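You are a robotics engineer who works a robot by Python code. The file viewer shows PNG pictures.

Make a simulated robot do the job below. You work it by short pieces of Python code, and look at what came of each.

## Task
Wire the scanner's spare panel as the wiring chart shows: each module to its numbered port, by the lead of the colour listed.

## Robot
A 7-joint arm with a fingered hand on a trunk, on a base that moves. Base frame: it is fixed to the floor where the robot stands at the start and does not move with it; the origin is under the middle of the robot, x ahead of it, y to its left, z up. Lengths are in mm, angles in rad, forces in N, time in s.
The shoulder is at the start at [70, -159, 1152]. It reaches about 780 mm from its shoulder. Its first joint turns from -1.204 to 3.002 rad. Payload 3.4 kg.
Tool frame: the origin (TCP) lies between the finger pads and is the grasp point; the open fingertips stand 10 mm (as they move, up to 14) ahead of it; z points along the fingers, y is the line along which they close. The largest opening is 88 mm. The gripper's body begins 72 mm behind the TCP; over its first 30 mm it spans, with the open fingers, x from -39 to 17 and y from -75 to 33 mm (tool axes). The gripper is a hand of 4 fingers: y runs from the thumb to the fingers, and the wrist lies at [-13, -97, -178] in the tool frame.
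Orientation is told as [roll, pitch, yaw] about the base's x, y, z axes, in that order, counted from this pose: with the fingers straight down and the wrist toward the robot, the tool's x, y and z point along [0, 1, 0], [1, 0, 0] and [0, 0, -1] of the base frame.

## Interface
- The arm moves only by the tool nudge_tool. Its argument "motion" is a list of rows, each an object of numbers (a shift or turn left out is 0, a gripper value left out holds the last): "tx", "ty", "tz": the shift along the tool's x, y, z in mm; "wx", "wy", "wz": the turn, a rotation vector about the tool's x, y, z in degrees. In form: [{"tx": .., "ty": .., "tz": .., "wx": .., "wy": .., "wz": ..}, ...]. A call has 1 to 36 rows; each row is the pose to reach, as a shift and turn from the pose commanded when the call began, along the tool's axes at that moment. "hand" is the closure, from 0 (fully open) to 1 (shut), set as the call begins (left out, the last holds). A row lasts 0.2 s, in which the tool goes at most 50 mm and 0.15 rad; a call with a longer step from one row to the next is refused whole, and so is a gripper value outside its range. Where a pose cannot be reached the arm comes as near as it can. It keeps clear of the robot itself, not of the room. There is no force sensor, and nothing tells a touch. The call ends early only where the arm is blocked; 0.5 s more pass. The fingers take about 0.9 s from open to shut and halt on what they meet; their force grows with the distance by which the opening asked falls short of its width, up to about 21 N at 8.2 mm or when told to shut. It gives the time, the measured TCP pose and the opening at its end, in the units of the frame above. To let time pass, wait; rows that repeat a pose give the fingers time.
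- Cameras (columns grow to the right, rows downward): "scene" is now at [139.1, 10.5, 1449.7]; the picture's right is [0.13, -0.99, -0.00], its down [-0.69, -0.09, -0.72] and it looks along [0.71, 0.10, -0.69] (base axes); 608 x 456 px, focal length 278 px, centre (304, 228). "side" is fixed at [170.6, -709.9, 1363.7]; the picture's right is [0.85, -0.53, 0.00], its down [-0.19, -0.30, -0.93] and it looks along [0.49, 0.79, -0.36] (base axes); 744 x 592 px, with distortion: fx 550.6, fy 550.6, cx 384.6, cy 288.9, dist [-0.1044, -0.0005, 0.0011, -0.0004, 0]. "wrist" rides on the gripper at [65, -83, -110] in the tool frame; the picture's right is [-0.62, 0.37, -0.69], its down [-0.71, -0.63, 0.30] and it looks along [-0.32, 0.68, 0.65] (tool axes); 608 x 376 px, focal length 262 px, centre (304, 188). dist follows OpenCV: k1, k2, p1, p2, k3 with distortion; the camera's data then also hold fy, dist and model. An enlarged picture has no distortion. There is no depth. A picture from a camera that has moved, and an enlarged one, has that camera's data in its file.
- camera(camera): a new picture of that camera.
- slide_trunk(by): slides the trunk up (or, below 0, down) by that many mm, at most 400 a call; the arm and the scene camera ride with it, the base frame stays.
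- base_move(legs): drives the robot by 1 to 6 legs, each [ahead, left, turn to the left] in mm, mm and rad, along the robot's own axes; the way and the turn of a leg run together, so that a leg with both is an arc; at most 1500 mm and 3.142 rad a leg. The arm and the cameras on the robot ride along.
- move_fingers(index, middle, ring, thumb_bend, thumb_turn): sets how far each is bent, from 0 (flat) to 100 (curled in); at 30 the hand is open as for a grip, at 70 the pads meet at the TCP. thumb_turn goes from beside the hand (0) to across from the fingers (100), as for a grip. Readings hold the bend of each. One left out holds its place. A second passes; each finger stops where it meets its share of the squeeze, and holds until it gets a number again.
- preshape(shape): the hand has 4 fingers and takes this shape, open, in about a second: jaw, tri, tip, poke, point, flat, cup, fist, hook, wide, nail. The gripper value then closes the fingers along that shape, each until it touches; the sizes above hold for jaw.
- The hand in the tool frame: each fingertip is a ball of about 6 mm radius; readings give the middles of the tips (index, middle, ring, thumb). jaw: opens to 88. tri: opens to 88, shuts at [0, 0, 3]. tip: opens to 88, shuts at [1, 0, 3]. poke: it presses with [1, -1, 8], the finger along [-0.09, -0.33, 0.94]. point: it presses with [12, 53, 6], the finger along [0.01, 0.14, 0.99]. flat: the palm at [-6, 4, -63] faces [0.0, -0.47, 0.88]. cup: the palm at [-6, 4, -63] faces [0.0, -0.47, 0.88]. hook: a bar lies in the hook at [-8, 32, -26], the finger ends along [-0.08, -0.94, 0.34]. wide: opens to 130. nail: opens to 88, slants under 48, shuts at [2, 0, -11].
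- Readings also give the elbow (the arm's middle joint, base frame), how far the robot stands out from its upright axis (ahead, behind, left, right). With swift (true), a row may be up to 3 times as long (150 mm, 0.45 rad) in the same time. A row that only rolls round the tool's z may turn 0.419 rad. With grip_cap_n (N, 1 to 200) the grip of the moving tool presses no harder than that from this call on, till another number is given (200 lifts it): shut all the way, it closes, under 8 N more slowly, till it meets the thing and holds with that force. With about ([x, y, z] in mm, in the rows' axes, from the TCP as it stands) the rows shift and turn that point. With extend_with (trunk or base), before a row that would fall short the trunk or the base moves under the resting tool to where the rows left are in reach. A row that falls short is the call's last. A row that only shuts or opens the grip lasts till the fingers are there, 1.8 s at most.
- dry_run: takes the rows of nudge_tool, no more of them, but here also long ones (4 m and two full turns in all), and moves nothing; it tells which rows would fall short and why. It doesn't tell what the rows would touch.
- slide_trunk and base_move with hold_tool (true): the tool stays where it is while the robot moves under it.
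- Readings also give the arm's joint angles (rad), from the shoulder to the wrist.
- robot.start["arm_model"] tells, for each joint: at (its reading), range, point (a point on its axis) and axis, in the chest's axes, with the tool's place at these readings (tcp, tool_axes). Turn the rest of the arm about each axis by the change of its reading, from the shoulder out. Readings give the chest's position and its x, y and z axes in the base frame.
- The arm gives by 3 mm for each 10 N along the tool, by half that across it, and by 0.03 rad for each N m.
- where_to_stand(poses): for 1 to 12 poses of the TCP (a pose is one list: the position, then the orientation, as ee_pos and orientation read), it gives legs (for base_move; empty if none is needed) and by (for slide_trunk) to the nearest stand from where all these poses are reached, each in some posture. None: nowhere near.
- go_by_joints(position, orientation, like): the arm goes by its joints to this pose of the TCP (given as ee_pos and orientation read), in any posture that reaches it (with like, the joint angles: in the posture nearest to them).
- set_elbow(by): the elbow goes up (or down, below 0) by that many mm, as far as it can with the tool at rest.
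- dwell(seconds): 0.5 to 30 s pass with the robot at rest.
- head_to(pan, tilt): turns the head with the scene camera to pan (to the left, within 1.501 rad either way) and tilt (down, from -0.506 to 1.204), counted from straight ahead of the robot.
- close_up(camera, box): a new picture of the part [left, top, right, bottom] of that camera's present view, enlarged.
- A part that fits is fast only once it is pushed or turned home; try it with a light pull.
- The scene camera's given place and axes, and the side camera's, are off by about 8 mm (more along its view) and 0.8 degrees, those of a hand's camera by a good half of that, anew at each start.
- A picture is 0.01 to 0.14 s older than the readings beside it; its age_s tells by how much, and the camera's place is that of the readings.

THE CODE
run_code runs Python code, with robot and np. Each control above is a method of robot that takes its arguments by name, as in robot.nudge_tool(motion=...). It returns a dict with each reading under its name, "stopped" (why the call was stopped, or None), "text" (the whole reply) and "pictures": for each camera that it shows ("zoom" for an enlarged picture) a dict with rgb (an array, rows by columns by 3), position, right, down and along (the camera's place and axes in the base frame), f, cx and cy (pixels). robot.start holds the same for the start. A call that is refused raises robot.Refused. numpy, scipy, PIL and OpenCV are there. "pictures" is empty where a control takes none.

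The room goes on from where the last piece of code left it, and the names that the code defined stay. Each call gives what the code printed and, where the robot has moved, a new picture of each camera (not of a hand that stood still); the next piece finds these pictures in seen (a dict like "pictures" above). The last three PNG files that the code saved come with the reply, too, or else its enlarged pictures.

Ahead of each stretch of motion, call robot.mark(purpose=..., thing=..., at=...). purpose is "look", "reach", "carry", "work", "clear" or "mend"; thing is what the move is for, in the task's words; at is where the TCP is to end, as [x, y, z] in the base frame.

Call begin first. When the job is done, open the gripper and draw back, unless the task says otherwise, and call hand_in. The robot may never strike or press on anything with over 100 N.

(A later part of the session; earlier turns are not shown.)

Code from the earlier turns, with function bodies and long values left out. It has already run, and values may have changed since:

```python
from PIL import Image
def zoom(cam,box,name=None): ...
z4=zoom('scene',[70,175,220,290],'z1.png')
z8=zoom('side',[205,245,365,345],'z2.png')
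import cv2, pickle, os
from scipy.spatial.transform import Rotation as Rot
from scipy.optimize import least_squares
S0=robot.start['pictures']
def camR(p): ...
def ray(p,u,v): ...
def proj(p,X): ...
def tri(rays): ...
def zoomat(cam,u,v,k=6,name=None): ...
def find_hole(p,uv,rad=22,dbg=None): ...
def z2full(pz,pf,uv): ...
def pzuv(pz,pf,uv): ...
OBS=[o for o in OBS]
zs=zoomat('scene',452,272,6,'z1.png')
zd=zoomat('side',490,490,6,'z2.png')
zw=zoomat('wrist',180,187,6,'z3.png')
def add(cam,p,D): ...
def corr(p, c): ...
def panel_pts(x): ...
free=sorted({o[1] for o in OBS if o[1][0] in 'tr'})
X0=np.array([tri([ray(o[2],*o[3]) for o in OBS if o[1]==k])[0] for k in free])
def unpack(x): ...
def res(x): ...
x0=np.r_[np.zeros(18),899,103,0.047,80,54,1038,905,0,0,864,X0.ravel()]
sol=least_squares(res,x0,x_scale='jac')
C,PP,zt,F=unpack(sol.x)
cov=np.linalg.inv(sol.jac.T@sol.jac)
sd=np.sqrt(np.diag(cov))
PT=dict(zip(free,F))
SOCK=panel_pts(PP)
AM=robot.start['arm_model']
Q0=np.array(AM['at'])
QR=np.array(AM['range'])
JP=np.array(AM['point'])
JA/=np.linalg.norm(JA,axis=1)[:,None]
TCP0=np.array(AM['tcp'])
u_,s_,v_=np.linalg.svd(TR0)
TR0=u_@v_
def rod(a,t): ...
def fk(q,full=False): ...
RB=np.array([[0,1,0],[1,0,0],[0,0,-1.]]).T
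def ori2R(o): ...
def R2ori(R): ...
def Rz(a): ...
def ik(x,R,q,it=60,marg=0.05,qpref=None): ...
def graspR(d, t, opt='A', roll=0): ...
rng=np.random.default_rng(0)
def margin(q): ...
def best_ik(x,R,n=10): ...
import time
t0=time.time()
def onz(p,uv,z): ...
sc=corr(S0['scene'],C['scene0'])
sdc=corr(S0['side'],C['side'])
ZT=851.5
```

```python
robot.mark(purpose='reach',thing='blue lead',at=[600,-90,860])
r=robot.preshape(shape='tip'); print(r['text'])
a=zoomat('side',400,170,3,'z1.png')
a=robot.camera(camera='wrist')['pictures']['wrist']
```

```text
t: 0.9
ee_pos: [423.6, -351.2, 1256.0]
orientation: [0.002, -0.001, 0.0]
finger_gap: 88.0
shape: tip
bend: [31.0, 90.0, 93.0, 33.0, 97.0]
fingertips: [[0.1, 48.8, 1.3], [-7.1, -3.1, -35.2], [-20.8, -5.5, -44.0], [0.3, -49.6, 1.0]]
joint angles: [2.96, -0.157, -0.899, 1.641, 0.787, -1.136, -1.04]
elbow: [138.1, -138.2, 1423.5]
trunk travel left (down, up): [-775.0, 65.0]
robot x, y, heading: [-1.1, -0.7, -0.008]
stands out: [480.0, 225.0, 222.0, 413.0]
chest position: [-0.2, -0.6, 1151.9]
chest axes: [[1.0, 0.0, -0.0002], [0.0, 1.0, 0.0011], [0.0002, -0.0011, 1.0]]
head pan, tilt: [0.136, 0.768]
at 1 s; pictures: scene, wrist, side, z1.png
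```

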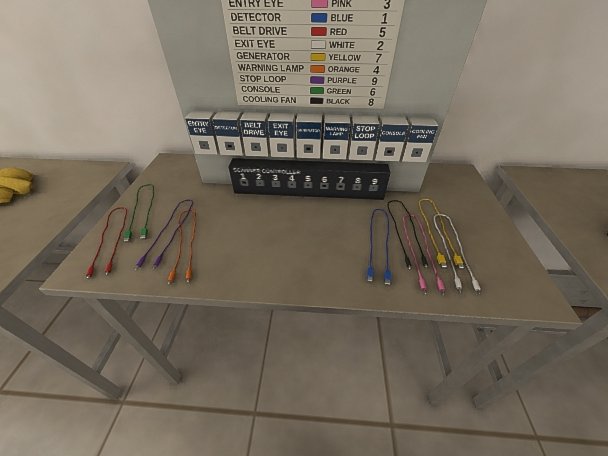

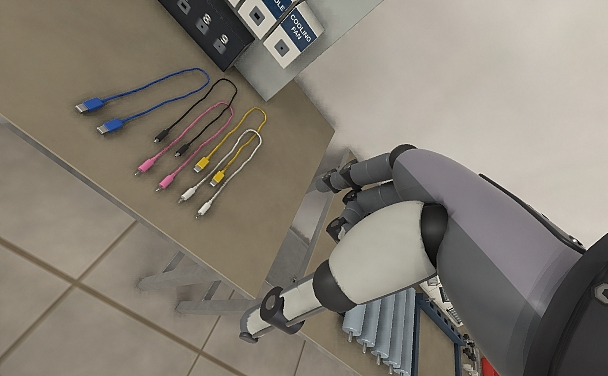

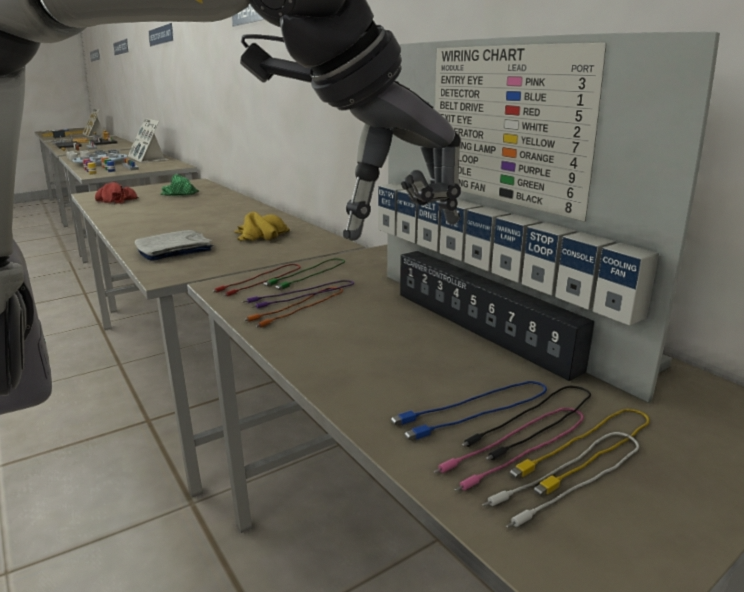

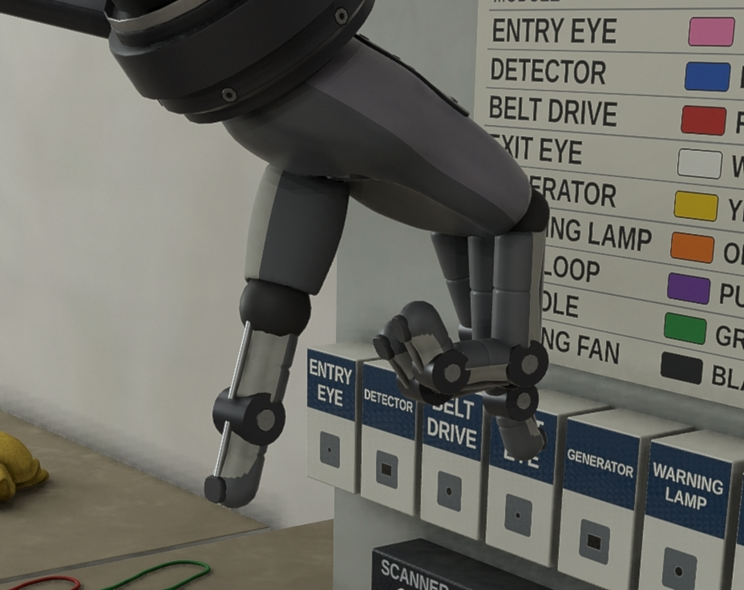

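```python
Tp=np.array(r['ee_pos']); TR=ori2R(r['orientation'])
def tool_on_x(p,uv,x):
    o,d=ray(p,*uv); o=TR.T@(o-Tp); d=TR.T@d; return o+d*(x-o[0])/d[0]
a=corr(zoomat('side',400,170,3),C['side'])
for nm,uv,xs in (('ringPIP',(528,363),(-30,-34,-38)),('ringDIP',(450,372),(-27,-31,-35)),('ringtip',(420,318),(-21,)),('ringMCP',(535,210),(-28,-33)),('thumbtip',(237,490),(0,)),('thumbIP',(265,422),(-8,)),('thumbMP',(277,305),(0,)),('indextip',(522,440),(0,))):
    print(nm,[tool_on_x(a,uv,x).round(1) for x in xs])
print(proj(a,Tp+np.array(r['fingertips'])@TR.T))
b=corr(zoomat('side',285,70,4,'z1.png'),C['side'])
print(proj(b,Tp+TR@np.array([65,-83,-110])), np.linalg.norm(Tp+TR@np.array([65,-83,-110])-b['position']), b['f'])
w=S0['wrist']; R0=ori2R(robot.start['orientation']); 
WP=R0.T@(w['position']-np.array(robot.start['ee_pos'])); WR=R0.T@camR(w); print(WP,WR.T)
c=zoomat('side',430,190,6,'z2.png')
```

```text
ringPIP [array([-30. ,  22.7, -30.7]), array([-34. ,  19.4, -31.7]), array([-38. ,  16.1, -32.7])]
ringDIP [array([-27. ,  -1.2, -30. ]), array([-31. ,  -4.1, -31. ]), array([-35. ,  -7.1, -32. ])]
ringtip [array([-21. ,  -7.2, -43.8])]
ringMCP [array([-28. ,  23.7, -70.6]), array([-33. ,  19.7, -71.3])]
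thumbtip [array([  0. , -51. ,   1.9])]
thumbIP [array([ -8. , -46.8, -17.9])]
thumbMP [array([  0. , -38.5, -46.6])]
indextip [array([ 0. , 46.5, -0.2])]
[[527.473 443.784]
 [402.044 341.082]
 [424.88  316.724]
 [240.929 485.785]]
[356.081 346.826] 464.14185392635613 2014.0
[  63.719  -83.79  -109.657] [[-0.619  0.369 -0.693]
 [-0.715 -0.63   0.303]
 [-0.325  0.683  0.654]]
at 1 s; pictures: z1.png, z2.png
```

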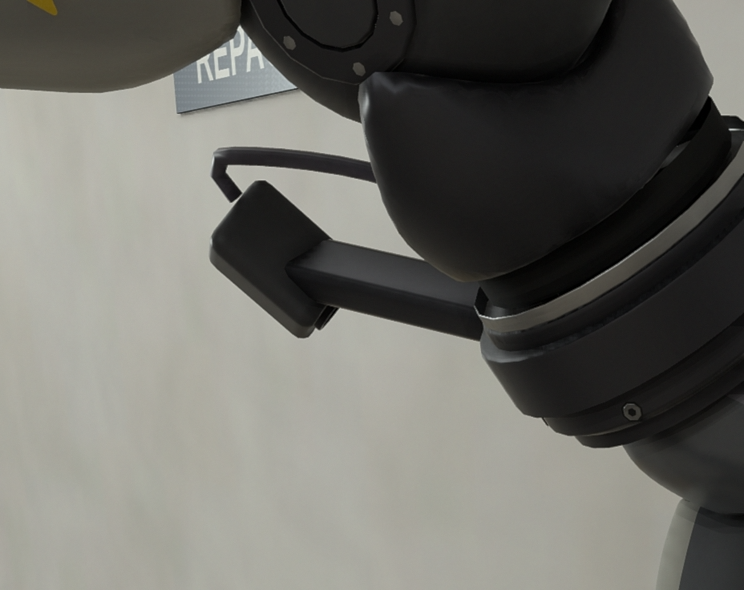

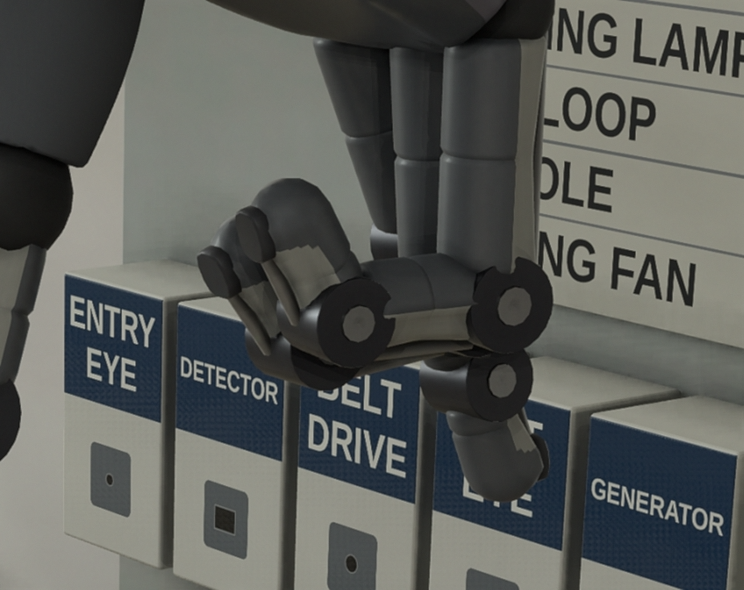

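```python
PSI=PP[2]
def fmap(R,xs,ys,z,n=4):
    for x in xs:
        row=[]
        for y in ys:
            o=best_ik(np.array([x,y,z]),R,n)
            row.append('%.2f'%margin(o[0]) if o else ' -- ')
        print('  x',x,row)
ys=(-550,-400,-250,-100,50,200,350)
print(ys)
t=np.radians(36)
for d in (135,180,230):
    print('pick',d); fmap(graspR(np.radians(d),t,'B'),(270,350,450),ys,860-1152.)
for roll in (0,35,65):
    R=graspR(0,t,'B',np.radians(roll)); print('ins roll',roll,'wrist',(R@[-13,-97,-178]).round(),'cam',(R@[65,-83,-110]).round())
    fmap(R,(580,640),ys,903-1152.)
    if roll==0: print(' upper'); fmap(R,(580,640),ys,1035-1152.)
```

```text
(-550, -400, -250, -100, 50, 200, 350)
pick 135
  x 270 [' -- ', '0.67', '0.52', '0.19', '0.15', '0.42', '0.26']
  x 350 [' -- ', '0.63', '0.74', '0.46', '0.42', '0.67', '0.22']
  x 450 [' -- ', ' -- ', '0.88', '0.88', '0.84', '0.38', '0.08']
pick 180
  x 270 [' -- ', '0.53', '0.71', '0.50', '0.56', '0.40', ' -- ']
  x 350 [' -- ', '0.29', '0.71', '0.80', '0.59', '0.33', ' -- ']
  x 450 [' -- ', ' -- ', '0.34', '0.65', '0.50', ' -- ', ' -- ']
pick 230
  x 270 ['0.36', '0.60', '0.65', '0.67', '0.54', '0.05', ' -- ']
  x 350 [' -- ', '0.41', '0.55', '0.59', '0.37', ' -- ', ' -- ']
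  x 450 [' -- ', ' -- ', '0.19', '0.19', ' -- ', ' -- ', ' -- ']
ins roll 0 wrist [-115.   97.  136.] cam [-12.  83. 127.]
  x 580 ['1.15', '0.09', '0.62', '0.58', '0.24', ' -- ', ' -- ']
  x 640 ['0.70', '0.92', '0.61', '0.49', '0.15', ' -- ', ' -- ']
 upper
  x 580 ['0.56', '0.45', '0.48', '0.60', '0.05', ' -- ', ' -- ']
  x 640 ['0.83', '0.20', '0.64', '0.58', '0.17', ' -- ', ' -- ']
ins roll 35 wrist [-115.    1.  167.] cam [-12.  -5. 152.]
  x 580 ['0.58', '1.07', '0.78', '0.06', '0.56', ' -- ', ' -- ']
  x 640 [' -- ', '0.76', '0.39', '0.11', '0.05', ' -- ', ' -- ']
ins roll 65 wrist [-115.  -83.  146.] cam [-12. -80. 129.]
  x 580 [' -- ', '0.87', '0.84', '0.73', '0.36', '0.46', ' -- ']
  x 640 [' -- ', '0.45', '1.02', '0.70', '0.69', ' -- ', ' -- ']
at 1 s; pictures: none, as the robot has not moved
```

```python
robot.mark(purpose='look',thing='leads and the room under the table',at=[423.6,-351,1256])
r=robot.head_to(pan=-0.2,tilt=1.0); print(r['text'])
def uv_of(P): 
    d=np.array(P[:2])-PP[:2]; return np.array([d@[np.cos(PSI),np.sin(PSI)],d@[-np.sin(PSI),np.cos(PSI)]])
def xy_of(u,v): return PP[:2]+u*np.array([np.cos(PSI),np.sin(PSI)])+v*np.array([-np.sin(PSI),np.cos(PSI)])
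for uv in ((176,382),(436,405),(115,396),(478,408)): P=onz(sc,uv,0); print(P,uv_of(P))
```

```text
t: 1.9
ee_pos: [423.7, -351.2, 1256.0]
orientation: [0.002, -0.001, 0.0]
finger_gap: 88.0
shape: tip
bend: [31.0, 93.0, 95.0, 30.0, 97.0]
fingertips: [[0.1, 48.8, 1.3], [-7.1, -2.7, -38.9], [-20.6, -5.9, -45.1], [0.3, -49.6, 1.0]]
joint angles: [2.96, -0.157, -0.899, 1.641, 0.787, -1.136, -1.04]
elbow: [138.1, -138.2, 1423.5]
trunk travel left (down, up): [-775.0, 65.0]
robot x, y, heading: [-1.1, -0.7, -0.008]
stands out: [480.0, 225.0, 222.0, 413.0]
chest position: [-0.2, -0.6, 1151.9]
chest axes: [[1.0, 0.0, -0.0002], [0.0, 1.0, 0.0011], [0.0002, -0.0011, 1.0]]
head pan, tilt: [0.136, 0.768]
cut short: leg 1
[502.167 672.259   0.   ] [-367.874  597.493]
[ 572.39  -533.395    0.   ] [-375.831 -610.179]
[408.12  923.031   0.   ] [-445.494  853.825]
[ 585.954 -717.344    0.   ] [-374.2   -794.621]
at 2 s; pictures: scene, wrist, side
```

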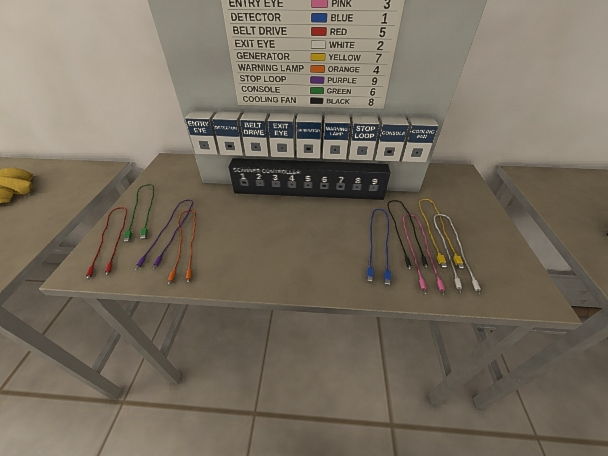

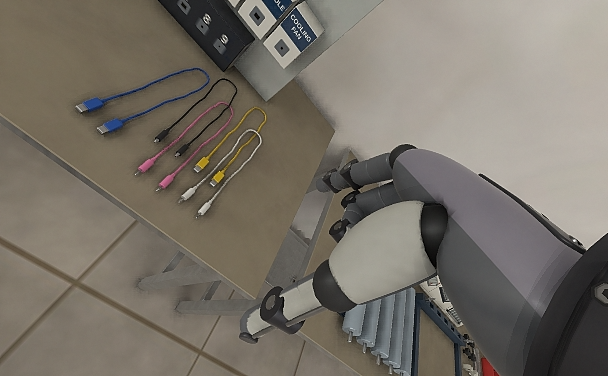

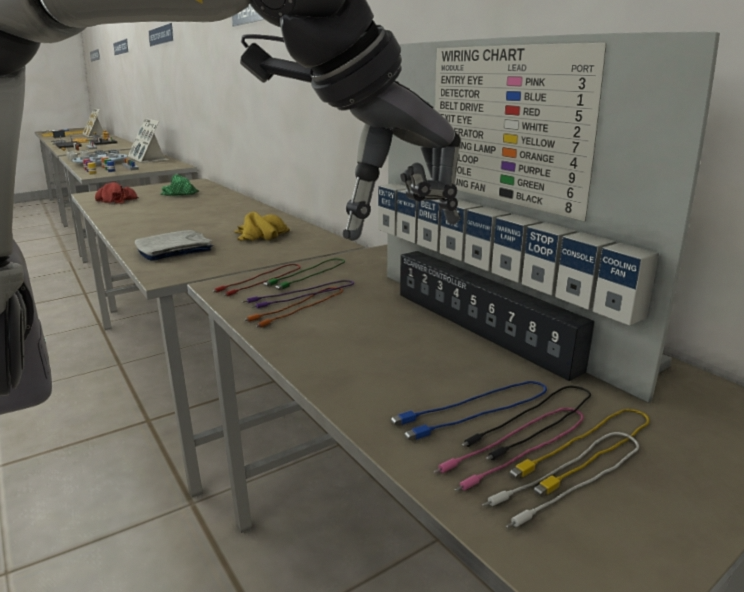

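```python
print(r['stopped'])
def show(x,R,n=24):
    o=best_ik(np.array(x,float),R,n); seenq=[]
    for q in o:
        if any(np.abs(q-s).max()<0.5 for s in seenq): continue
        seenq.append(q); P=fk(q,True)[2]
        print('   ',q.round(2),'m %.2f'%margin(q),'elbow',P[3].round(),'wrist',P[5].round())
print('pick'); show([290,-200,-292],graspR(np.pi,t,'B'))
print('mid'); show([450,-200,-200],graspR(np.pi/2,t,'B'))
print('ins'); show([610,-280,-249],graspR(0,t,'B'))
print('insU'); show([610,-280,-117],graspR(0,t,'B'))
print('ins35'); show([610,-280,-249],graspR(0,t,'B',0.6))
```

```text
None
pick
    [ 1.76  1.22  0.82  1.83 -0.73 -1.25 -1.17] m 0.69 elbow [ 187. -413.    4.] wrist [ 405. -297. -156.]
    [ 2.11  0.96  0.29  1.83 -0.39 -1.1  -1.44] m 0.69 elbow [ 227. -383.   62.] wrist [ 405. -297. -156.]
    [ 2.15  0.42 -0.15  1.83  0.32 -1.08 -2.03] m 0.69 elbow [ 297. -276.  117.] wrist [ 405. -297. -156.]
    [1.05 1.3  1.67 1.83 2.2  1.42 2.12] m 0.59 elbow [ 160. -419.  -48.] wrist [ 405. -297. -156.]
    [1.6  1.26 1.02 1.83 2.35 1.3  2.01] m 0.51 elbow [ 179. -416.  -11.] wrist [ 405. -297. -156.]
    [ 2.   -0.04 -0.49  1.83 -2.28  1.35  0.7 ] m 0.36 elbow [ 335. -160.   94.] wrist [ 405. -297. -156.]
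mid
    [ 2.44  0.12 -0.5   2.12 -1.39  0.98  1.38] m 0.40 elbow [ 267. -205.  195.] wrist [ 353. -315.  -64.]
    [ 1.92  1.59  1.    2.12 -1.5  -0.53  0.64] m 0.40 elbow [  92. -438.   -7.] wrist [ 353. -315.  -64.]
    [ 1.36  1.59  1.56  2.12 -1.5  -0.52  0.64] m 0.40 elbow [  93. -438.   -4.] wrist [ 353. -315.  -64.]
    [ 1.39  1.59  1.53  2.12  1.65  0.52 -2.5 ] m 0.40 elbow [  93. -438.   -5.] wrist [ 353. -315.  -63.]
    [ 2.48  0.2  -0.46  2.12  1.71 -0.89 -1.78] m 0.40 elbow [ 256. -226.  199.] wrist [ 353. -315.  -64.]
    [ 2.77  0.92 -0.2   2.12  0.92 -0.18 -1.43] m 0.20 elbow [ 156. -384.  143.] wrist [ 353. -315.  -64.]
    [ 2.83  1.1  -0.16  2.12  2.76  0.12  2.92] m 0.09 elbow [ 134. -409.  108.] wrist [ 353. -315.  -63.]
ins
    [ 1.96  0.61  0.59  1.59  0.98  1.14 -0.11] m 0.87 elbow [ 299. -304.   69.] wrist [ 495. -183. -113.]
    [2.12 0.18 0.09 1.59 1.3  0.74 0.12] m 0.58 elbow [ 319. -206.  121.] wrist [ 495. -183. -113.]
    [ 1.41  0.87  1.44  1.59  0.59  1.47 -0.44] m 0.54 elbow [ 269. -353.  -36.] wrist [ 495. -183. -113.]
    [ 1.55  0.85  1.24  1.59 -2.47 -1.41  2.77] m 0.23 elbow [ 275. -350.  -13.] wrist [ 495. -183. -112.]
    [ 2.12 -0.07 -0.14  1.59 -1.66 -0.51 -2.95] m 0.05 elbow [ 323. -143.  122.] wrist [ 495. -183. -112.]
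insU
    [ 2.12  0.79  0.87  1.67  1.05  1.39 -0.44] m 0.61 elbow [ 260. -341.   96.] wrist [ 495. -183.   19.]
    [ 2.44  0.37  0.26  1.67  1.44  0.95 -0.28] m 0.53 elbow [ 261. -253.  183.] wrist [ 495. -183.   19.]
    [ 1.77  0.91  1.37  1.67 -2.32 -1.6   2.55] m 0.41 elbow [ 262. -361.   33.] wrist [ 495. -183.   19.]
    [ 2.42 -0.25 -0.31  1.67 -0.87 -0.36  2.58] m 0.15 elbow [271. -96. 187.] wrist [ 495. -183.   19.]
    [-1.06  2.33 -2.21  1.67  1.02  1.42 -0.46] m 0.09 elbow [ 260. -345.   88.] wrist [ 495. -183.   19.]
    [-1.07  2.32 -2.19  1.67 -2.13 -1.43  2.67] m 0.08 elbow [ 260. -346.   86.] wrist [ 495. -183.   19.]
ins35
    [ 1.6   1.04  1.27  1.55  1.17  0.96 -0.51] m 0.97 elbow [ 234. -386.   -2.] wrist [ 495. -277.  -82.]
    [ 2.03  0.86  0.61  1.55  1.41  0.67 -0.4 ] m 0.94 elbow [ 255. -358.   66.] wrist [ 495. -277.  -82.]
    [ 2.2   0.22 -0.16  1.55  0.04 -0.12  1.63] m 0.62 elbow [ 307. -223.  137.] wrist [ 495. -277.  -82.]
    [ 2.16  0.07 -0.31  1.55  0.99 -0.2   0.83] m 0.47 elbow [ 316. -186.  133.] wrist [ 495. -277.  -82.]
    [ 2.16  0.07 -0.31  1.55 -2.13  0.21 -2.32] m 0.47 elbow [ 317. -185.  132.] wrist [ 495. -277.  -82.]
    [ 1.35  1.06  1.61  1.55 -2.07 -1.07  2.57] m 0.43 elbow [ 227. -388.  -34.] wrist [ 495. -277.  -82.]
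    [ 2.09  0.79  0.48  1.55 -1.66 -0.6   2.76] m 0.24 elbow [ 261. -347.   82.] wrist [ 495. -277.  -82.]
at 2 s; pictures: none, as the robot has not moved
```

```python
QPICK=np.array([2.0,0.9,0.3,1.8,-0.4,-1.1,-1.4]); QINS=np.array([1.96,0.61,0.59,1.59,0.98,1.14,-0.11])
def feas(u,v,z,d,roll,base,seed):
    bu,bv,bh,bz=base
    x=Rz(-bh)@np.array([u-bu,v-bv,z-bz]); R=Rz(-bh)@graspR(np.radians(d),t,'B',np.radians(roll))
    q,e=ik(x,R,seed,it=40,qpref=1)
    return margin(q) if e<2e-3 else -1,q
for bz in (1152,1080):
  for bh in (-0.3,0,0.3):
    print('bz',bz,'heading',bh)
    for nm,(du,z,d,roll,seed) in dict(pick180=(-330,860,180,0,QPICK),pick230=(-270,860,230,0,QPICK),pick140=(-270,860,140,0,QPICK),insL=(-20,903,0,0,QINS),insL35=(-20,903,0,35,QINS),insU=(-20,1035,0,0,QINS),insU35=(-20,1035,0,35,QINS)).items():
        print('  %8s'%nm,' '.join('%5.2f'%feas(du,y,z,d,roll,(-630,0,bh,bz),seed)[0] for y in range(-600,301,75)))
print(list(range(-600,301,75)))
a=zoomat('scene',380,268,6,'z1.png'); b=zoomat('wrist',100,115,6,'z2.png'); c=zoomat('side',420,425,6,'z3.png')
```

```text
bz 1152 heading -0.3
   pick180 -1.00 -1.00  0.11  0.40  0.58  0.74  0.87  0.77  0.61  0.44  0.25  0.06 -1.00
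   pick230 -1.00 -1.00  0.08  0.23  0.30  0.33  0.33  0.28  0.10 -1.00 -1.00 -1.00 -1.00
   pick140 -1.00 -1.00 -1.00  0.62  0.88  0.95  0.80  0.71  0.70  0.55  0.33  0.09 -1.00
      insL -1.00  0.73  0.85  0.77  0.66  0.52  0.37  0.19 -1.00 -1.00 -1.00 -1.00 -1.00
    insL35 -1.00 -1.00  0.67  0.99  0.92  0.81  0.67  0.50  0.31  0.07 -1.00 -1.00 -1.00
      insU -1.00  0.86  0.93  0.85  0.72  0.57  0.41  0.22 -1.00 -1.00 -1.00 -1.00 -1.00
    insU35 -1.00 -1.00  0.72  0.98  0.96  0.86  0.71  0.54  0.33  0.09 -1.00 -1.00 -1.00
bz 1152 heading 0
   pick180 -1.00 -1.00  0.26  0.47  0.64  0.77  0.66  0.61  0.63  0.72  0.54  0.35  0.13
   pick230 -1.00 -1.00  0.29  0.38  0.44  0.49  0.52  0.53  0.49  0.30 -1.00 -1.00 -1.00
   pick140 -1.00 -1.00  0.31  0.66  0.82  0.77  0.61  0.52  0.49  0.54  0.65  0.44  0.18
      insL  0.62  1.06  1.00  0.98  0.91  0.83  0.67  0.50  0.33  0.10 -1.00 -1.00 -1.00
    insL35 -1.00  0.48  1.03  1.07  1.00  0.91  0.88  0.89  0.70  0.49  0.25 -1.00 -1.00
      insU  0.77  0.78  0.74  0.73  0.72  0.70  0.65  0.54  0.35  0.13 -1.00 -1.00 -1.00
    insU35 -1.00  0.56  0.93  0.86  0.84  0.85  0.85  0.85  0.74  0.52  0.27 -1.00 -1.00
bz 1152 heading 0.3
   pick180 -1.00 -1.00  0.30  0.56  0.55  0.51  0.48  0.45  0.44  0.51  0.64  0.67  0.45
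   pick230 -1.00  0.23  0.37  0.46  0.52  0.57  0.62  0.66  0.67  0.64  0.48  0.15 -1.00
   pick140 -1.00 -1.00  0.17  0.55  0.60  0.54  0.45  0.37  0.33  0.35  0.44  0.60  0.59
      insL  0.80  0.48  0.83  0.75  0.74  0.70  0.74  0.71  0.62  0.45  0.24 -1.00 -1.00
    insL35 -1.00  0.69  0.88  0.90  0.84  0.72  0.67  0.69  0.77  0.88  0.66  0.42 -1.00
      insU  0.82  0.85  0.69  0.54  0.43  0.48  0.54  0.59  0.55  0.46  0.26 -1.00 -1.00
    insU35 -1.00  0.74  0.75  0.71  0.67  0.66  0.64  0.66  0.74  0.74  0.69  0.44 -1.00
bz 1080 heading -0.3
   pick180 -1.00 -1.00  0.10  0.33  0.50  0.66  0.76  0.73  0.66  0.48  0.28  0.08 -1.00
   pick230 -1.00 -1.00  0.08  0.18  0.23  0.27  0.28  0.26  0.15 -1.00 -1.00 -1.00 -1.00
   pick140 -1.00 -1.00  0.20  0.58  0.81  0.84  0.69  0.61  0.60  0.59  0.36  0.13  0.05
      insL -1.00  0.85  0.90  0.82  0.70  0.55  0.39  0.21 -1.00 -1.00 -1.00 -1.00 -1.00
    insL35 -1.00 -1.00  0.75  1.03  0.96  0.85  0.70  0.53  0.33  0.09 -1.00 -1.00 -1.00
      insU -1.00  0.78  0.87  0.82  0.73  0.58  0.41  0.21 -1.00 -1.00 -1.00 -1.00 -1.00
    insU35 -1.00 -1.00  0.56  0.83  0.83  0.82  0.70  0.52  0.31  0.05 -1.00 -1.00 -1.00
bz 1080 heading 0
   pick180 -1.00 -1.00  0.20  0.39  0.50  0.63  0.55  0.50  0.53  0.62  0.59  0.38  0.16
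   pick230 -1.00  0.10  0.23  0.31  0.36  0.40  0.43  0.45  0.44  0.35  0.08 -1.00 -1.00
   pick140 -1.00 -1.00  0.31  0.52  0.35  0.33  0.51  0.41  0.38  0.43  0.54  0.45  0.20
      insL  0.76  0.88  0.83  0.82  0.82  0.76  0.70  0.52  0.34  0.13 -1.00 -1.00 -1.00
    insL35 -1.00  0.59  1.04  0.94  0.92  0.87  0.84  0.88  0.73  0.51  0.27 -1.00 -1.00
      insU  0.68  0.70  0.67  0.65  0.62  0.61  0.57  0.51  0.35  0.12 -1.00 -1.00 -1.00
    insU35 -1.00  0.22  0.79  0.78  0.76  0.75  0.74  0.72  0.69  0.51  0.24 -1.00 -1.00
bz 1080 heading 0.3
   pick180 -1.00 -1.00  0.25  0.46  0.45  0.41  0.35  0.29  0.33  0.40  0.54  0.71  0.49
   pick230 -1.00  0.20  0.36  0.44  0.48  0.47  0.51  0.56  0.58  0.57  0.50  0.26 -1.00
   pick140 -1.00 -1.00  0.21  0.41  0.52  0.49  0.40  0.26  0.21  0.23  0.33  0.49  0.57
      insL  0.82  0.87  0.81  0.66  0.57  0.61  0.66  0.65  0.60  0.46  0.26 -1.00 -1.00
    insL35 -1.00  0.77  0.87  0.88  0.80  0.68  0.63  0.65  0.73  0.83  0.68  0.44 -1.00
      insU  0.78  0.71  0.55  0.40  0.31  0.35  0.43  0.49  0.47  0.40  0.25 -1.00 -1.00
    insU35 -1.00  0.58  0.56  0.52  0.49  0.49  0.52  0.57  0.62  0.63  0.61  0.40 -1.00
[-600, -525, -450, -375, -300, -225, -150, -75, 0, 75, 150, 225, 300]
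at 2 s; pictures: z1.png, z2.png, z3.png
```

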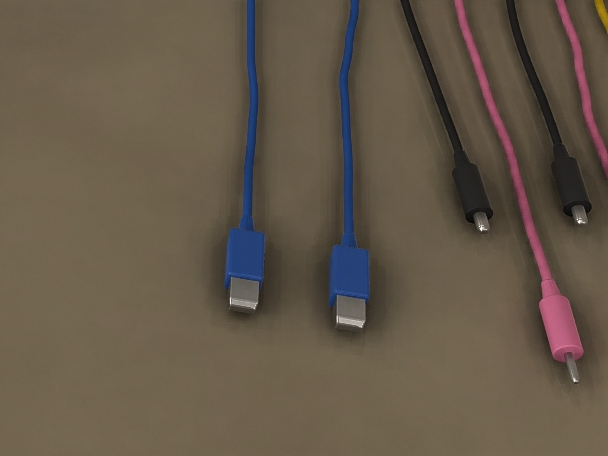

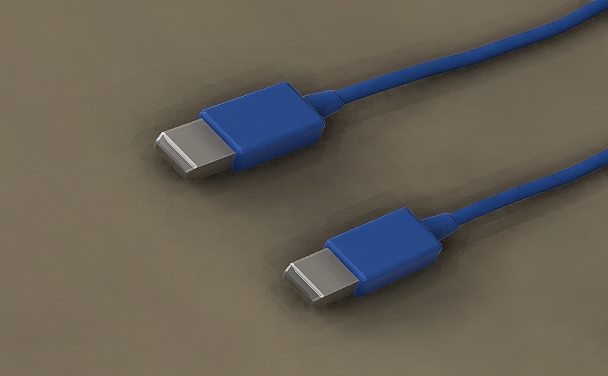

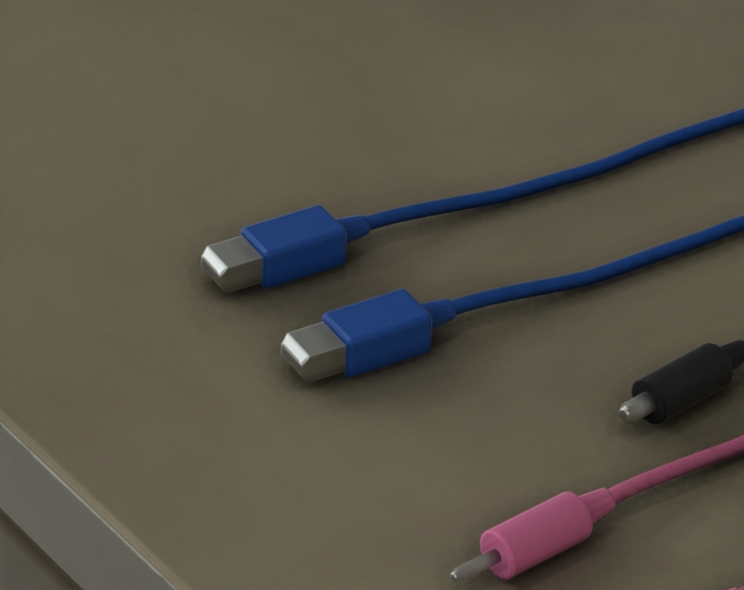

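```python
from scipy.spatial import ConvexHull
from scipy.ndimage import map_coordinates
def ring(x,r,n=24): a=np.arange(n)*2*np.pi/n; return np.c_[np.full(n,x),r*np.cos(a),r*np.sin(a)]
def rrect(x,w,h,r):
    P=[]
    for sy,sz,a0 in ((1,1,0),(-1,1,90),(-1,-1,180),(1,-1,270)):
        for a in np.radians(a0+np.array([0,45,90])): P.append([x,sy*(w/2-r)+r*np.cos(a),sz*(h/2-r)+r*np.sin(a)])
    return np.array(P)
DIM={'usb':np.array([26,17.,12.,13.,12.5,8.5]),'thin':np.array([27,6.6,14.,1.75]),'fat':np.array([27,6.6,10.,2.75])}
KIND=dict(blue='usb',yellow='usb',green='usb',pink='thin',white='thin',purple='thin',black='fat',red='fat',orange='fat')
def parts(kind,d):
    if kind=='usb':
        L,W,H,Ls,Ws,Hs=d; b=1.2
        body=np.r_[rrect(0,W-1.6*b,H-1.6*b,.3),rrect(-b*.8,W,H,b),rrect(-L+b*.8,W,H,b),rrect(-L,W-1.6*b,H-1.6*b,.3)]
        pin=np.r_[rrect(0,Ws,Hs,.1),rrect(Ls-2,Ws,Hs,.1),rrect(Ls,Ws-3.5,Hs-3.5,.1)]
    else:
        L,R,Ls,r=d
        body=np.r_[ring(0,R-.7),ring(-.7,R),ring(-L+.7,R),ring(-L,R-.7)]
        pin=np.r_[ring(0,r),ring(Ls-1.1*r,r),ring(Ls-.35*r,r*.72),ring(Ls,r*.3)]
    rel=np.r_[ring(-L,3.6),ring(-L-9,2.4)]
    return dict(body=body,pin=pin,rel=rel)
def inside(poly,pts,m=0):
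    c=poly.astype(np.float32).reshape(-1,1,2)
    return np.array([cv2.pointPolygonTest(c,(float(a),float(b)),True)>-m for a,b in pts])
def samples(p,kind,d,pos,R,occ=(),step=5,use=('body','pin','rel')):
    P=parts(kind,d); H={}; out=[]
    camx=(R.T@(np.array(p['position'])-pos))[0]
    for k,V in P.items():
        uv=proj(p,pos+V@R.T); h=ConvexHull(uv).vertices; H[k]=(uv,h)
    for k in use:
        uv,h=H[k]; cen=uv[h].mean(0); L=[]; acc=0
        for i,j in zip(h,np.roll(h,-1)):
            e=uv[j]-uv[i]; ln=np.linalg.norm(e)
            if ln<1e-6: continue
            n=np.array([e[1],-e[0]])/ln
            if n@(uv[i]-cen)<0:n=-n
            s=acc
            while s<ln: L.append((i,j,s/ln,*(uv[i]+e*s/ln),*n)); s+=step
            acc=s-ln
        L=np.array(L); keep=np.ones(len(L),bool)
        if k=='pin':
            xs=P[k][L[:,0].astype(int),0]*(1-L[:,2])+P[k][L[:,1].astype(int),0]*L[:,2]; keep&=xs>0.8
            if camx<0: keep&=~inside(H['body'][0][H['body'][1]],L[:,3:5],3)
        if k=='rel':
            xs=P[k][L[:,0].astype(int),0]*(1-L[:,2])+P[k][L[:,1].astype(int),0]*L[:,2]; keep&=(xs<-d[0]-.8)&(xs>-d[0]-8.2)
            keep&=~inside(H['body'][0][H['body'][1]],L[:,3:5],3)
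        if k=='body':
            if camx>0: keep&=~inside(H['pin'][0][H['pin'][1]],L[:,3:5],3)
            keep&=~inside(H['rel'][0][H['rel'][1]],L[:,3:5],3)
        for poly in occ: keep&=~inside(poly,L[:,3:5],2)
        hh,ww=p['rgb'].shape[:2]; keep&=(L[:,3]>4)&(L[:,3]<ww-4)&(L[:,4]>4)&(L[:,4]<hh-4)
        out.append((k,L[keep]))
    return out,H
def prep(p):
    if 'lab' not in p:
        lab=cv2.cvtColor(p['rgb'].astype(np.float32)/255,cv2.COLOR_RGB2Lab); lab[...,1:]*=1.3
        p['lab']=cv2.GaussianBlur(lab,(0,0),0.9)
    return p['lab']
def search(p,L,k):
    lab=prep(p); s=np.arange(-k-1,k+1.01,0.5)
    U=L[:,3:4]+L[:,5:6]*s; V=L[:,4:5]+L[:,6:7]*s
    pr=0
    for o in (-1.5,0,1.5):
        pr=pr+np.stack([map_coordinates(lab[...,c],[V+o*L[:,5:6]-.5,U-o*L[:,6:7]-.5],order=1,mode='nearest') for c in range(3)],-1)/3
    g=np.linalg.norm(pr[:,4:]-pr[:,:-4],axis=-1)/2; ss=s[2:-2]
    sc_=g*np.exp(-0.5*(ss/(k*0.9))**2); i=sc_.argmax(1); ar=np.arange(len(L))
    i2=np.clip(i,1,len(ss)-2); a,b,c=g[ar,i2-1],g[ar,i2],g[ar,i2+1]; den=a-2*b+c
    off=np.clip(np.where(den<-1e-9,0.5*(a-c)/np.where(den<-1e-9,den,-1),0),-1,1)
    w=np.clip((b-0.8)/2.5,0,1)*((i>0)&(i<len(ss)-1))
    return ss[i2]+off*0.5,w
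def edgefit(views,kind,posefn,x0,prior=None,ks=(2.5,1.5,1.0,0.6,0.5),use=('body','pin','rel'),sig=0.15):
    # views: list of (picture, occluders); posefn(x,i)->(pos,R,dims); ks in mm
    x=np.array(x0,float)
    for kmm in ks:
        M=[]
        for i,(p,occ) in enumerate(views):
            pos,R,d=posefn(x,i); ppm=p['f']/((pos-p['position'])@np.array(p['along']))
            S,_=samples(p,kind,d,pos,R,occ,step=max(3,ppm*1.0),use=use)
            for k,L in S:
                if len(L)==0: continue
                o,w=search(p,L,max(2.5,kmm*ppm)); M.append((i,k,L,L[:,3:5]+L[:,5:7]*o[:,None],w/max(sig*ppm,0.5)*(0.5 if k=='rel' else 1)))
        def rs(x):
            r=[];c={}
            for i,k,L,tg,w in M:
                if i not in c: pos,R,d=posefn(x,i); c[i]=(pos,R,parts(kind,d))
                pos,R,P=c[i]; V=P[k]; X=V[L[:,0].astype(int)]*(1-L[:,2:3])+V[L[:,1].astype(int)]*L[:,2:3]
                r.append(((np.atleast_2d(proj(views[i][0],pos+X@R.T))-tg)*L[:,5:7]).sum(1)*w)
            r=np.concatenate(r); c_=max(1.5,kmm*2); r=np.sign(r)*c_*np.sqrt(np.log1p((r/c_)**2))
            return np.r_[r,prior(x)] if prior else r
        s=least_squares(rs,x,x_scale='jac',max_nfev=25); x=s.x
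    try: sd=np.sqrt(np.diag(np.linalg.inv(s.jac.T@s.jac)))
    except: sd=None
    return x,sd,np.sqrt(np.mean(s.fun**2)),len(s.fun)
def overlay(p,kind,d,pos,R,occ=(),img=None):
    im=p['rgb'].copy() if img is None else img
    S,H=samples(p,kind,d,pos,R,occ,step=4)
    for k,L in S:
        for u,v in L[:,3:5]: cv2.circle(im,(int((u-.5)*8),int((v-.5)*8)),5,(0,255,255) if k!='pin' else (255,40,255),-1,cv2.LINE_AA,3)
    for poly in occ: cv2.polylines(im,[poly.astype(np.int32)],True,(120,120,0),1)
    return im
def save(name,*ims):
    h=max(i.shape[0] for i in ims); Image.fromarray(np.concatenate([np.pad(i,((0,h-i.shape[0]),(0,0),(0,0))) for i in ims],1)).save(name)
def crop(im,uv,w=300,h=240,k=2):
    l=int(np.clip(uv[0]-w/2,0,im.shape[1]-w));t_=int(np.clip(uv[1]-h/2,0,im.shape[0]-h)); return cv2.resize(im[t_:t_+h,l:l+w],None,fx=k,fy=k,interpolation=cv2.INTER_CUBIC)
def zoomP(cam,P,k=6,cor=None):
    pf=robot.camera(camera=cam)['pictures'][cam]; cor=CAL[cam] if cor is None else cor
    uv=proj(corr(pf,cor),P); return corr(zoomat(cam,uv[0],uv[1],k),cor)
CAL=dict(scene=C['scene0'],side=C['side'],wrist=C['wrist0'])
va,vb,vc=corr(a,CAL['scene']),corr(b,CAL['wrist']),corr(c,CAL['side'])
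Fr,_=tri([ray(va,245,285),ray(vb,217,140),ray(vc,252,258)]); Re,_=tri([ray(va,247,215),ray(vb,342,97),ray(vc,369,223)]); print(Fr,Re)
d0=np.arctan2(*(Fr-Re)[1::-1])
def pf_(x,i): return x[:3]+([0,0,0] if i==0 else (x[10+2*(i-1)]*np.array(VV[i][0]['right'])+x[11+2*(i-1)]*np.array(VV[i][0]['down']))),Rz(x[3]),x[4:10]
VV=[(va,()),(vb,()),(vc,())]
x,sd,rms,n=edgefit(VV,'usb',pf_,np.r_[Fr,d0,DIM['usb'],0,0,0,0],prior=lambda x:np.r_[x[10:]/0.5,(x[4:10]-DIM['usb'])/3])
print(x,sd,rms,n)
save('z1.png',*[crop(overlay(v,'usb',x[4:10],*pf_(x,i)[:2]),proj(v,x[:3]-8*Rz(x[3])[:,0]),260,200) for i,(v,_) in enumerate(VV)])
```

```text
[ 589.654 -101.706  858.543] [ 627.384 -104.193  858.207]
[ 590.287 -101.187  858.31     3.072   25.798   15.049   11.581   11.271   11.647    8.271   -0.268    1.532    0.153    0.21 ] [0.302 0.076 0.379 0.001 0.102 0.049 0.071 0.102 0.093 0.126 0.278 0.147 0.279 0.276] 0.8036021629161874 292
at 2 s; pictures: z1.png
```

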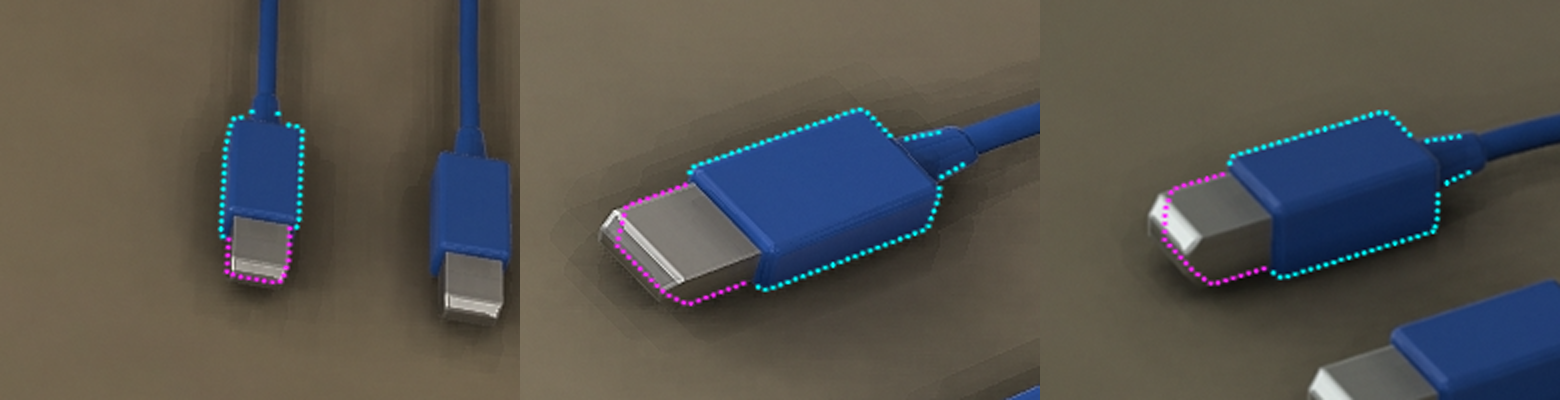

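```python
DIM['usb']=np.array([26,15.,11.5,14.,12.,8.])
def fitdims(kind,VV,Fr,d0,name):
    nd=len(DIM[kind])
    def pf_(x,i): return x[:3]+([0,0,0] if i==0 else (x[4+nd+2*(i-1)]*np.array(VV[i][0]['right'])+x[5+nd+2*(i-1)]*np.array(VV[i][0]['down']))),Rz(x[3]),x[4:4+nd]
    x,sd,rms,n=edgefit(VV,kind,pf_,np.r_[Fr,d0,DIM[kind],0,0,0,0],prior=lambda x:np.r_[x[4+nd:]/0.5,(x[4:4+nd]-DIM[kind])/1],ks=(1.5,1.0,.7,.5,.4))
    print(kind,x,rms,n)
    save(name,*[crop(overlay(v,kind,x[4:4+nd],*pf_(x,i)[:2]),proj(v,x[:3]-8*Rz(x[3])[:,0]),260,200) for i,(v,_) in enumerate(VV)])
    return x
xb=fitdims('usb',VV,x[:3],x[3],'z1.png')
P=PT['t_pinkB']; dv=(P-PT['r_pinkB']); dv/=np.linalg.norm(dv)
V2=[(zoomP(c_,P-20*dv),()) for c_ in ('scene','wrist','side')]
xp=fitdims('thin',V2,P-14*dv,np.arctan2(dv[1],dv[0]),'z2.png')
P=PT['t_blackB']; 
V3=[(zoomP(c_,P-20*dv),()) for c_ in ('scene','wrist','side')]
xk=fitdims('fat',V3,P-10*dv,np.arctan2(dv[1],dv[0]),'z3.png')
```

```text
usb [ 590.352 -101.186  858.335    3.072   25.772   15.053   11.578   11.299   11.683    8.222   -0.313    1.566    0.125    0.243] 0.8038860841362144 292
thin [ 575.983 -277.088  857.821   -3.072   26.483    5.99    12.569    1.67    -0.399    0.982   -0.065   -0.104] 0.5356377663146963 268
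fat [ 651.185 -250.038  857.934   -3.072   27.19     5.641    7.049    2.693   -0.393    1.082    0.04    -0.196] 0.6685713519098196 216
at 2 s; pictures: z1.png, z2.png, z3.png
```

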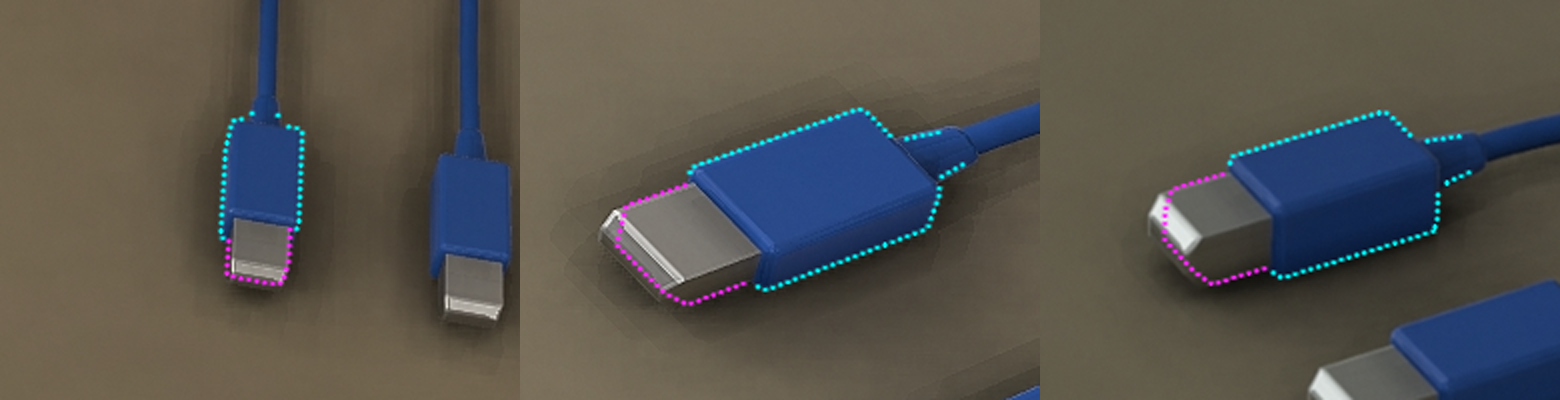

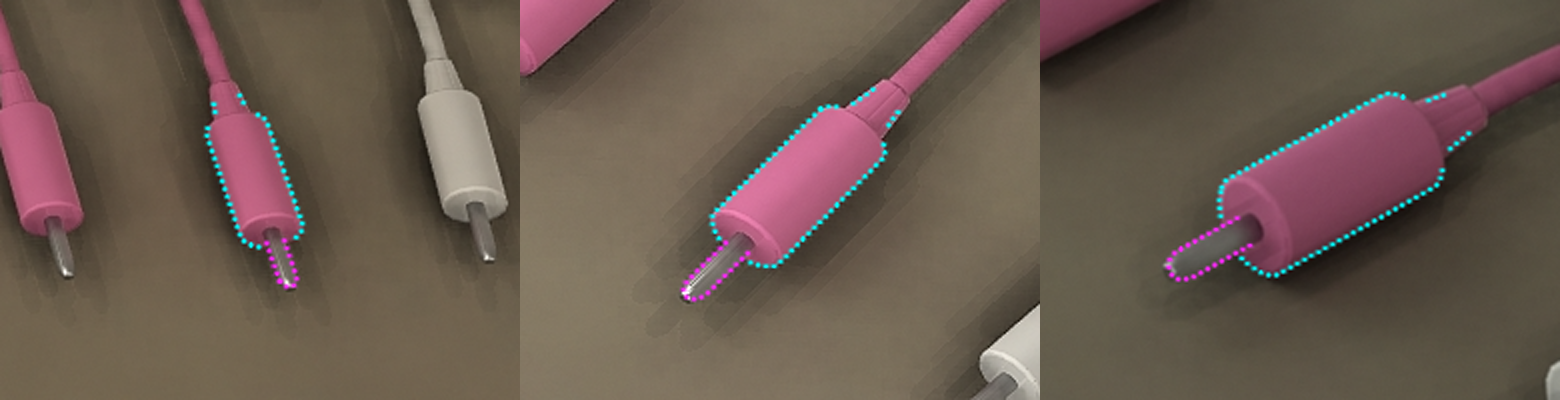

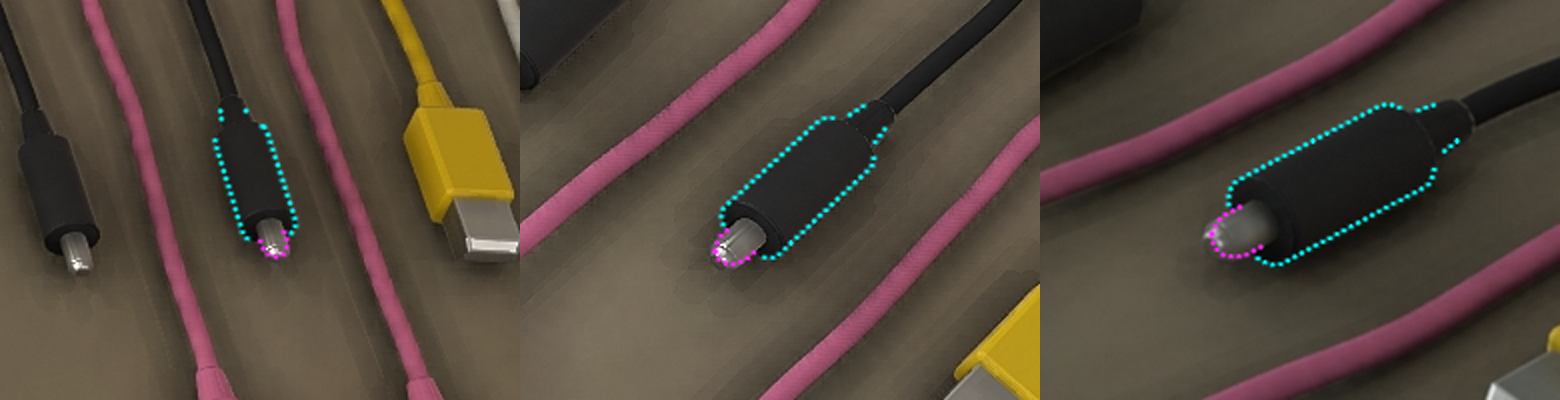

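```python
DIM['usb']=np.array([25.8,15.05,11.55,13.5,11.8,8.1]); DIM['thin']=np.array([26.5,6.0,14,1.72]); DIM['fat']=np.array([27,5.65,9.5,2.72])
LAST=r; LOG=[]
def upd(r):
    global LAST
    LAST=r; LOG.append({k:v for k,v in r.items() if k not in('pictures','text')}); return r
def pose(): return np.array(LAST['ee_pos'],float),ori2R(LAST['orientation'])
def chest():
    A=np.array(LAST['chest axes']).T; u_,s_,v_=np.linalg.svd(A); return np.array(LAST['chest position']),u_@v_
def brief(r=None):
    r=r or LAST; extra=[l for l in r['text'].split('\n') if l.split(':')[0] not in ('t','ee_pos','orientation','finger_gap','shape','bend','fingertips','joint angles','elbow','trunk travel left (down, up)','robot x, y, heading','stands out','chest position','chest axes','head pan, tilt')]
    print('t',r['t'],'pos',r['ee_pos'],'ori',r['orientation'],'gap',r['finger_gap'],'q',r['joint angles'],'elbow',r['elbow'],'chest',r['chest position'],'tips',r['fingertips'][0],r['fingertips'][3],r['stopped'] or '',extra or '')
def base_to(u,v,h):
    c,A=chest(); h0=np.arctan2(A[1,0],A[0,0]); th=PSI+h-h0
    d=Rz(-h0)[:2,:2]@(xy_of(u,v)-c[:2])
    if abs(th)>1e-3: d=np.linalg.solve(np.array([[np.sin(th),-(1-np.cos(th))],[1-np.cos(th),np.sin(th)]])/th,d)
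    r=upd(robot.base_move(legs=[[float(d[0]),float(d[1]),float(th)]])); c,A=chest()
    print('base',uv_of(c),np.arctan2(A[1,0],A[0,0])-PSI,r['robot x, y, heading'],r['stands out']); brief(); return r
def rows_from(poses,ref=None):
    p0,R0=ref or pose(); out=[]
    for p,R in poses:
        s=R0.T@(p-p0); w=np.degrees(Rot.from_matrix(R0.T@R).as_rotvec())
        out.append(dict(tx=float(s[0]),ty=float(s[1]),tz=float(s[2]),wx=float(w[0]),wy=float(w[1]),wz=float(w[2])))
    return out
def timed(fn,vmax=42,wmax=0.135,ease=True):
    # fn(s)->(p,R), s in 0..1; rows evenly paced with gentle ends
    S=np.linspace(0,1,201); PS=[fn(s) for s in S]
    c=np.r_[0,np.cumsum([max(np.linalg.norm(b[0]-a[0])/vmax,Rot.from_matrix(a[1].T@b[1]).magnitude()/wmax,1e-9) for a,b in zip(PS,PS[1:])])]
    n=max(1,int(np.ceil(c[-1]+(1.6 if ease and c[-1]>1.5 else 0))))
    w=np.ones(n)
    if ease and n>=4: w[0]=.6; w[-1]=.3; w[-2]=.7
    k=np.cumsum(w)/w.sum()*c[-1]
    return [fn(float(np.interp(x,c,S))) for x in k]
def bez(pts,s):
    P=[np.array(p,float) for p in pts]
    while len(P)>1: P=[a*(1-s)+b*s for a,b in zip(P,P[1:])]
    return P[0]
def slerp(Ra,Rb,s): return Ra@Rot.from_rotvec(Rot.from_matrix(Ra.T@Rb).as_rotvec()*s).as_matrix()
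def smooth(s,a=0,b=1): x=np.clip((s-a)/(b-a),0,1); return x*x*(3-2*x)
def go(poses,ref=None,**kw):
    r=upd(robot.nudge_tool(motion=rows_from(poses,ref),**kw)); brief(); 
    p,R=pose(); print('   err',(p-poses[-1][0]).round(2),np.degrees(Rot.from_matrix(R@poses[-1][1].T).as_rotvec()).round(2)); return r
robot.mark(purpose='reach',thing='blue lead',at=[606,-102,860])
r=base_to(-630,220,0.2)
```

```text
base [-631.484  219.101] 0.19730938871983772 [260.6, 281.6, 0.26] [478.0, 253.0, 253.0, 414.0]
t 4.5 pos [761.0, 47.9, 1255.9] ori [0.004, -0.002, 0.26] gap 88.0 q [2.96, -0.159, -0.897, 1.644, 0.787, -1.134, -1.04] elbow [432.3, 182.8, 1424.9] chest [263.6, 277.6, 1153.4] tips [0.1, 48.8, 1.3] [0.3, -49.6, 1.0]
at 4 s; pictures: scene, wrist, side
```

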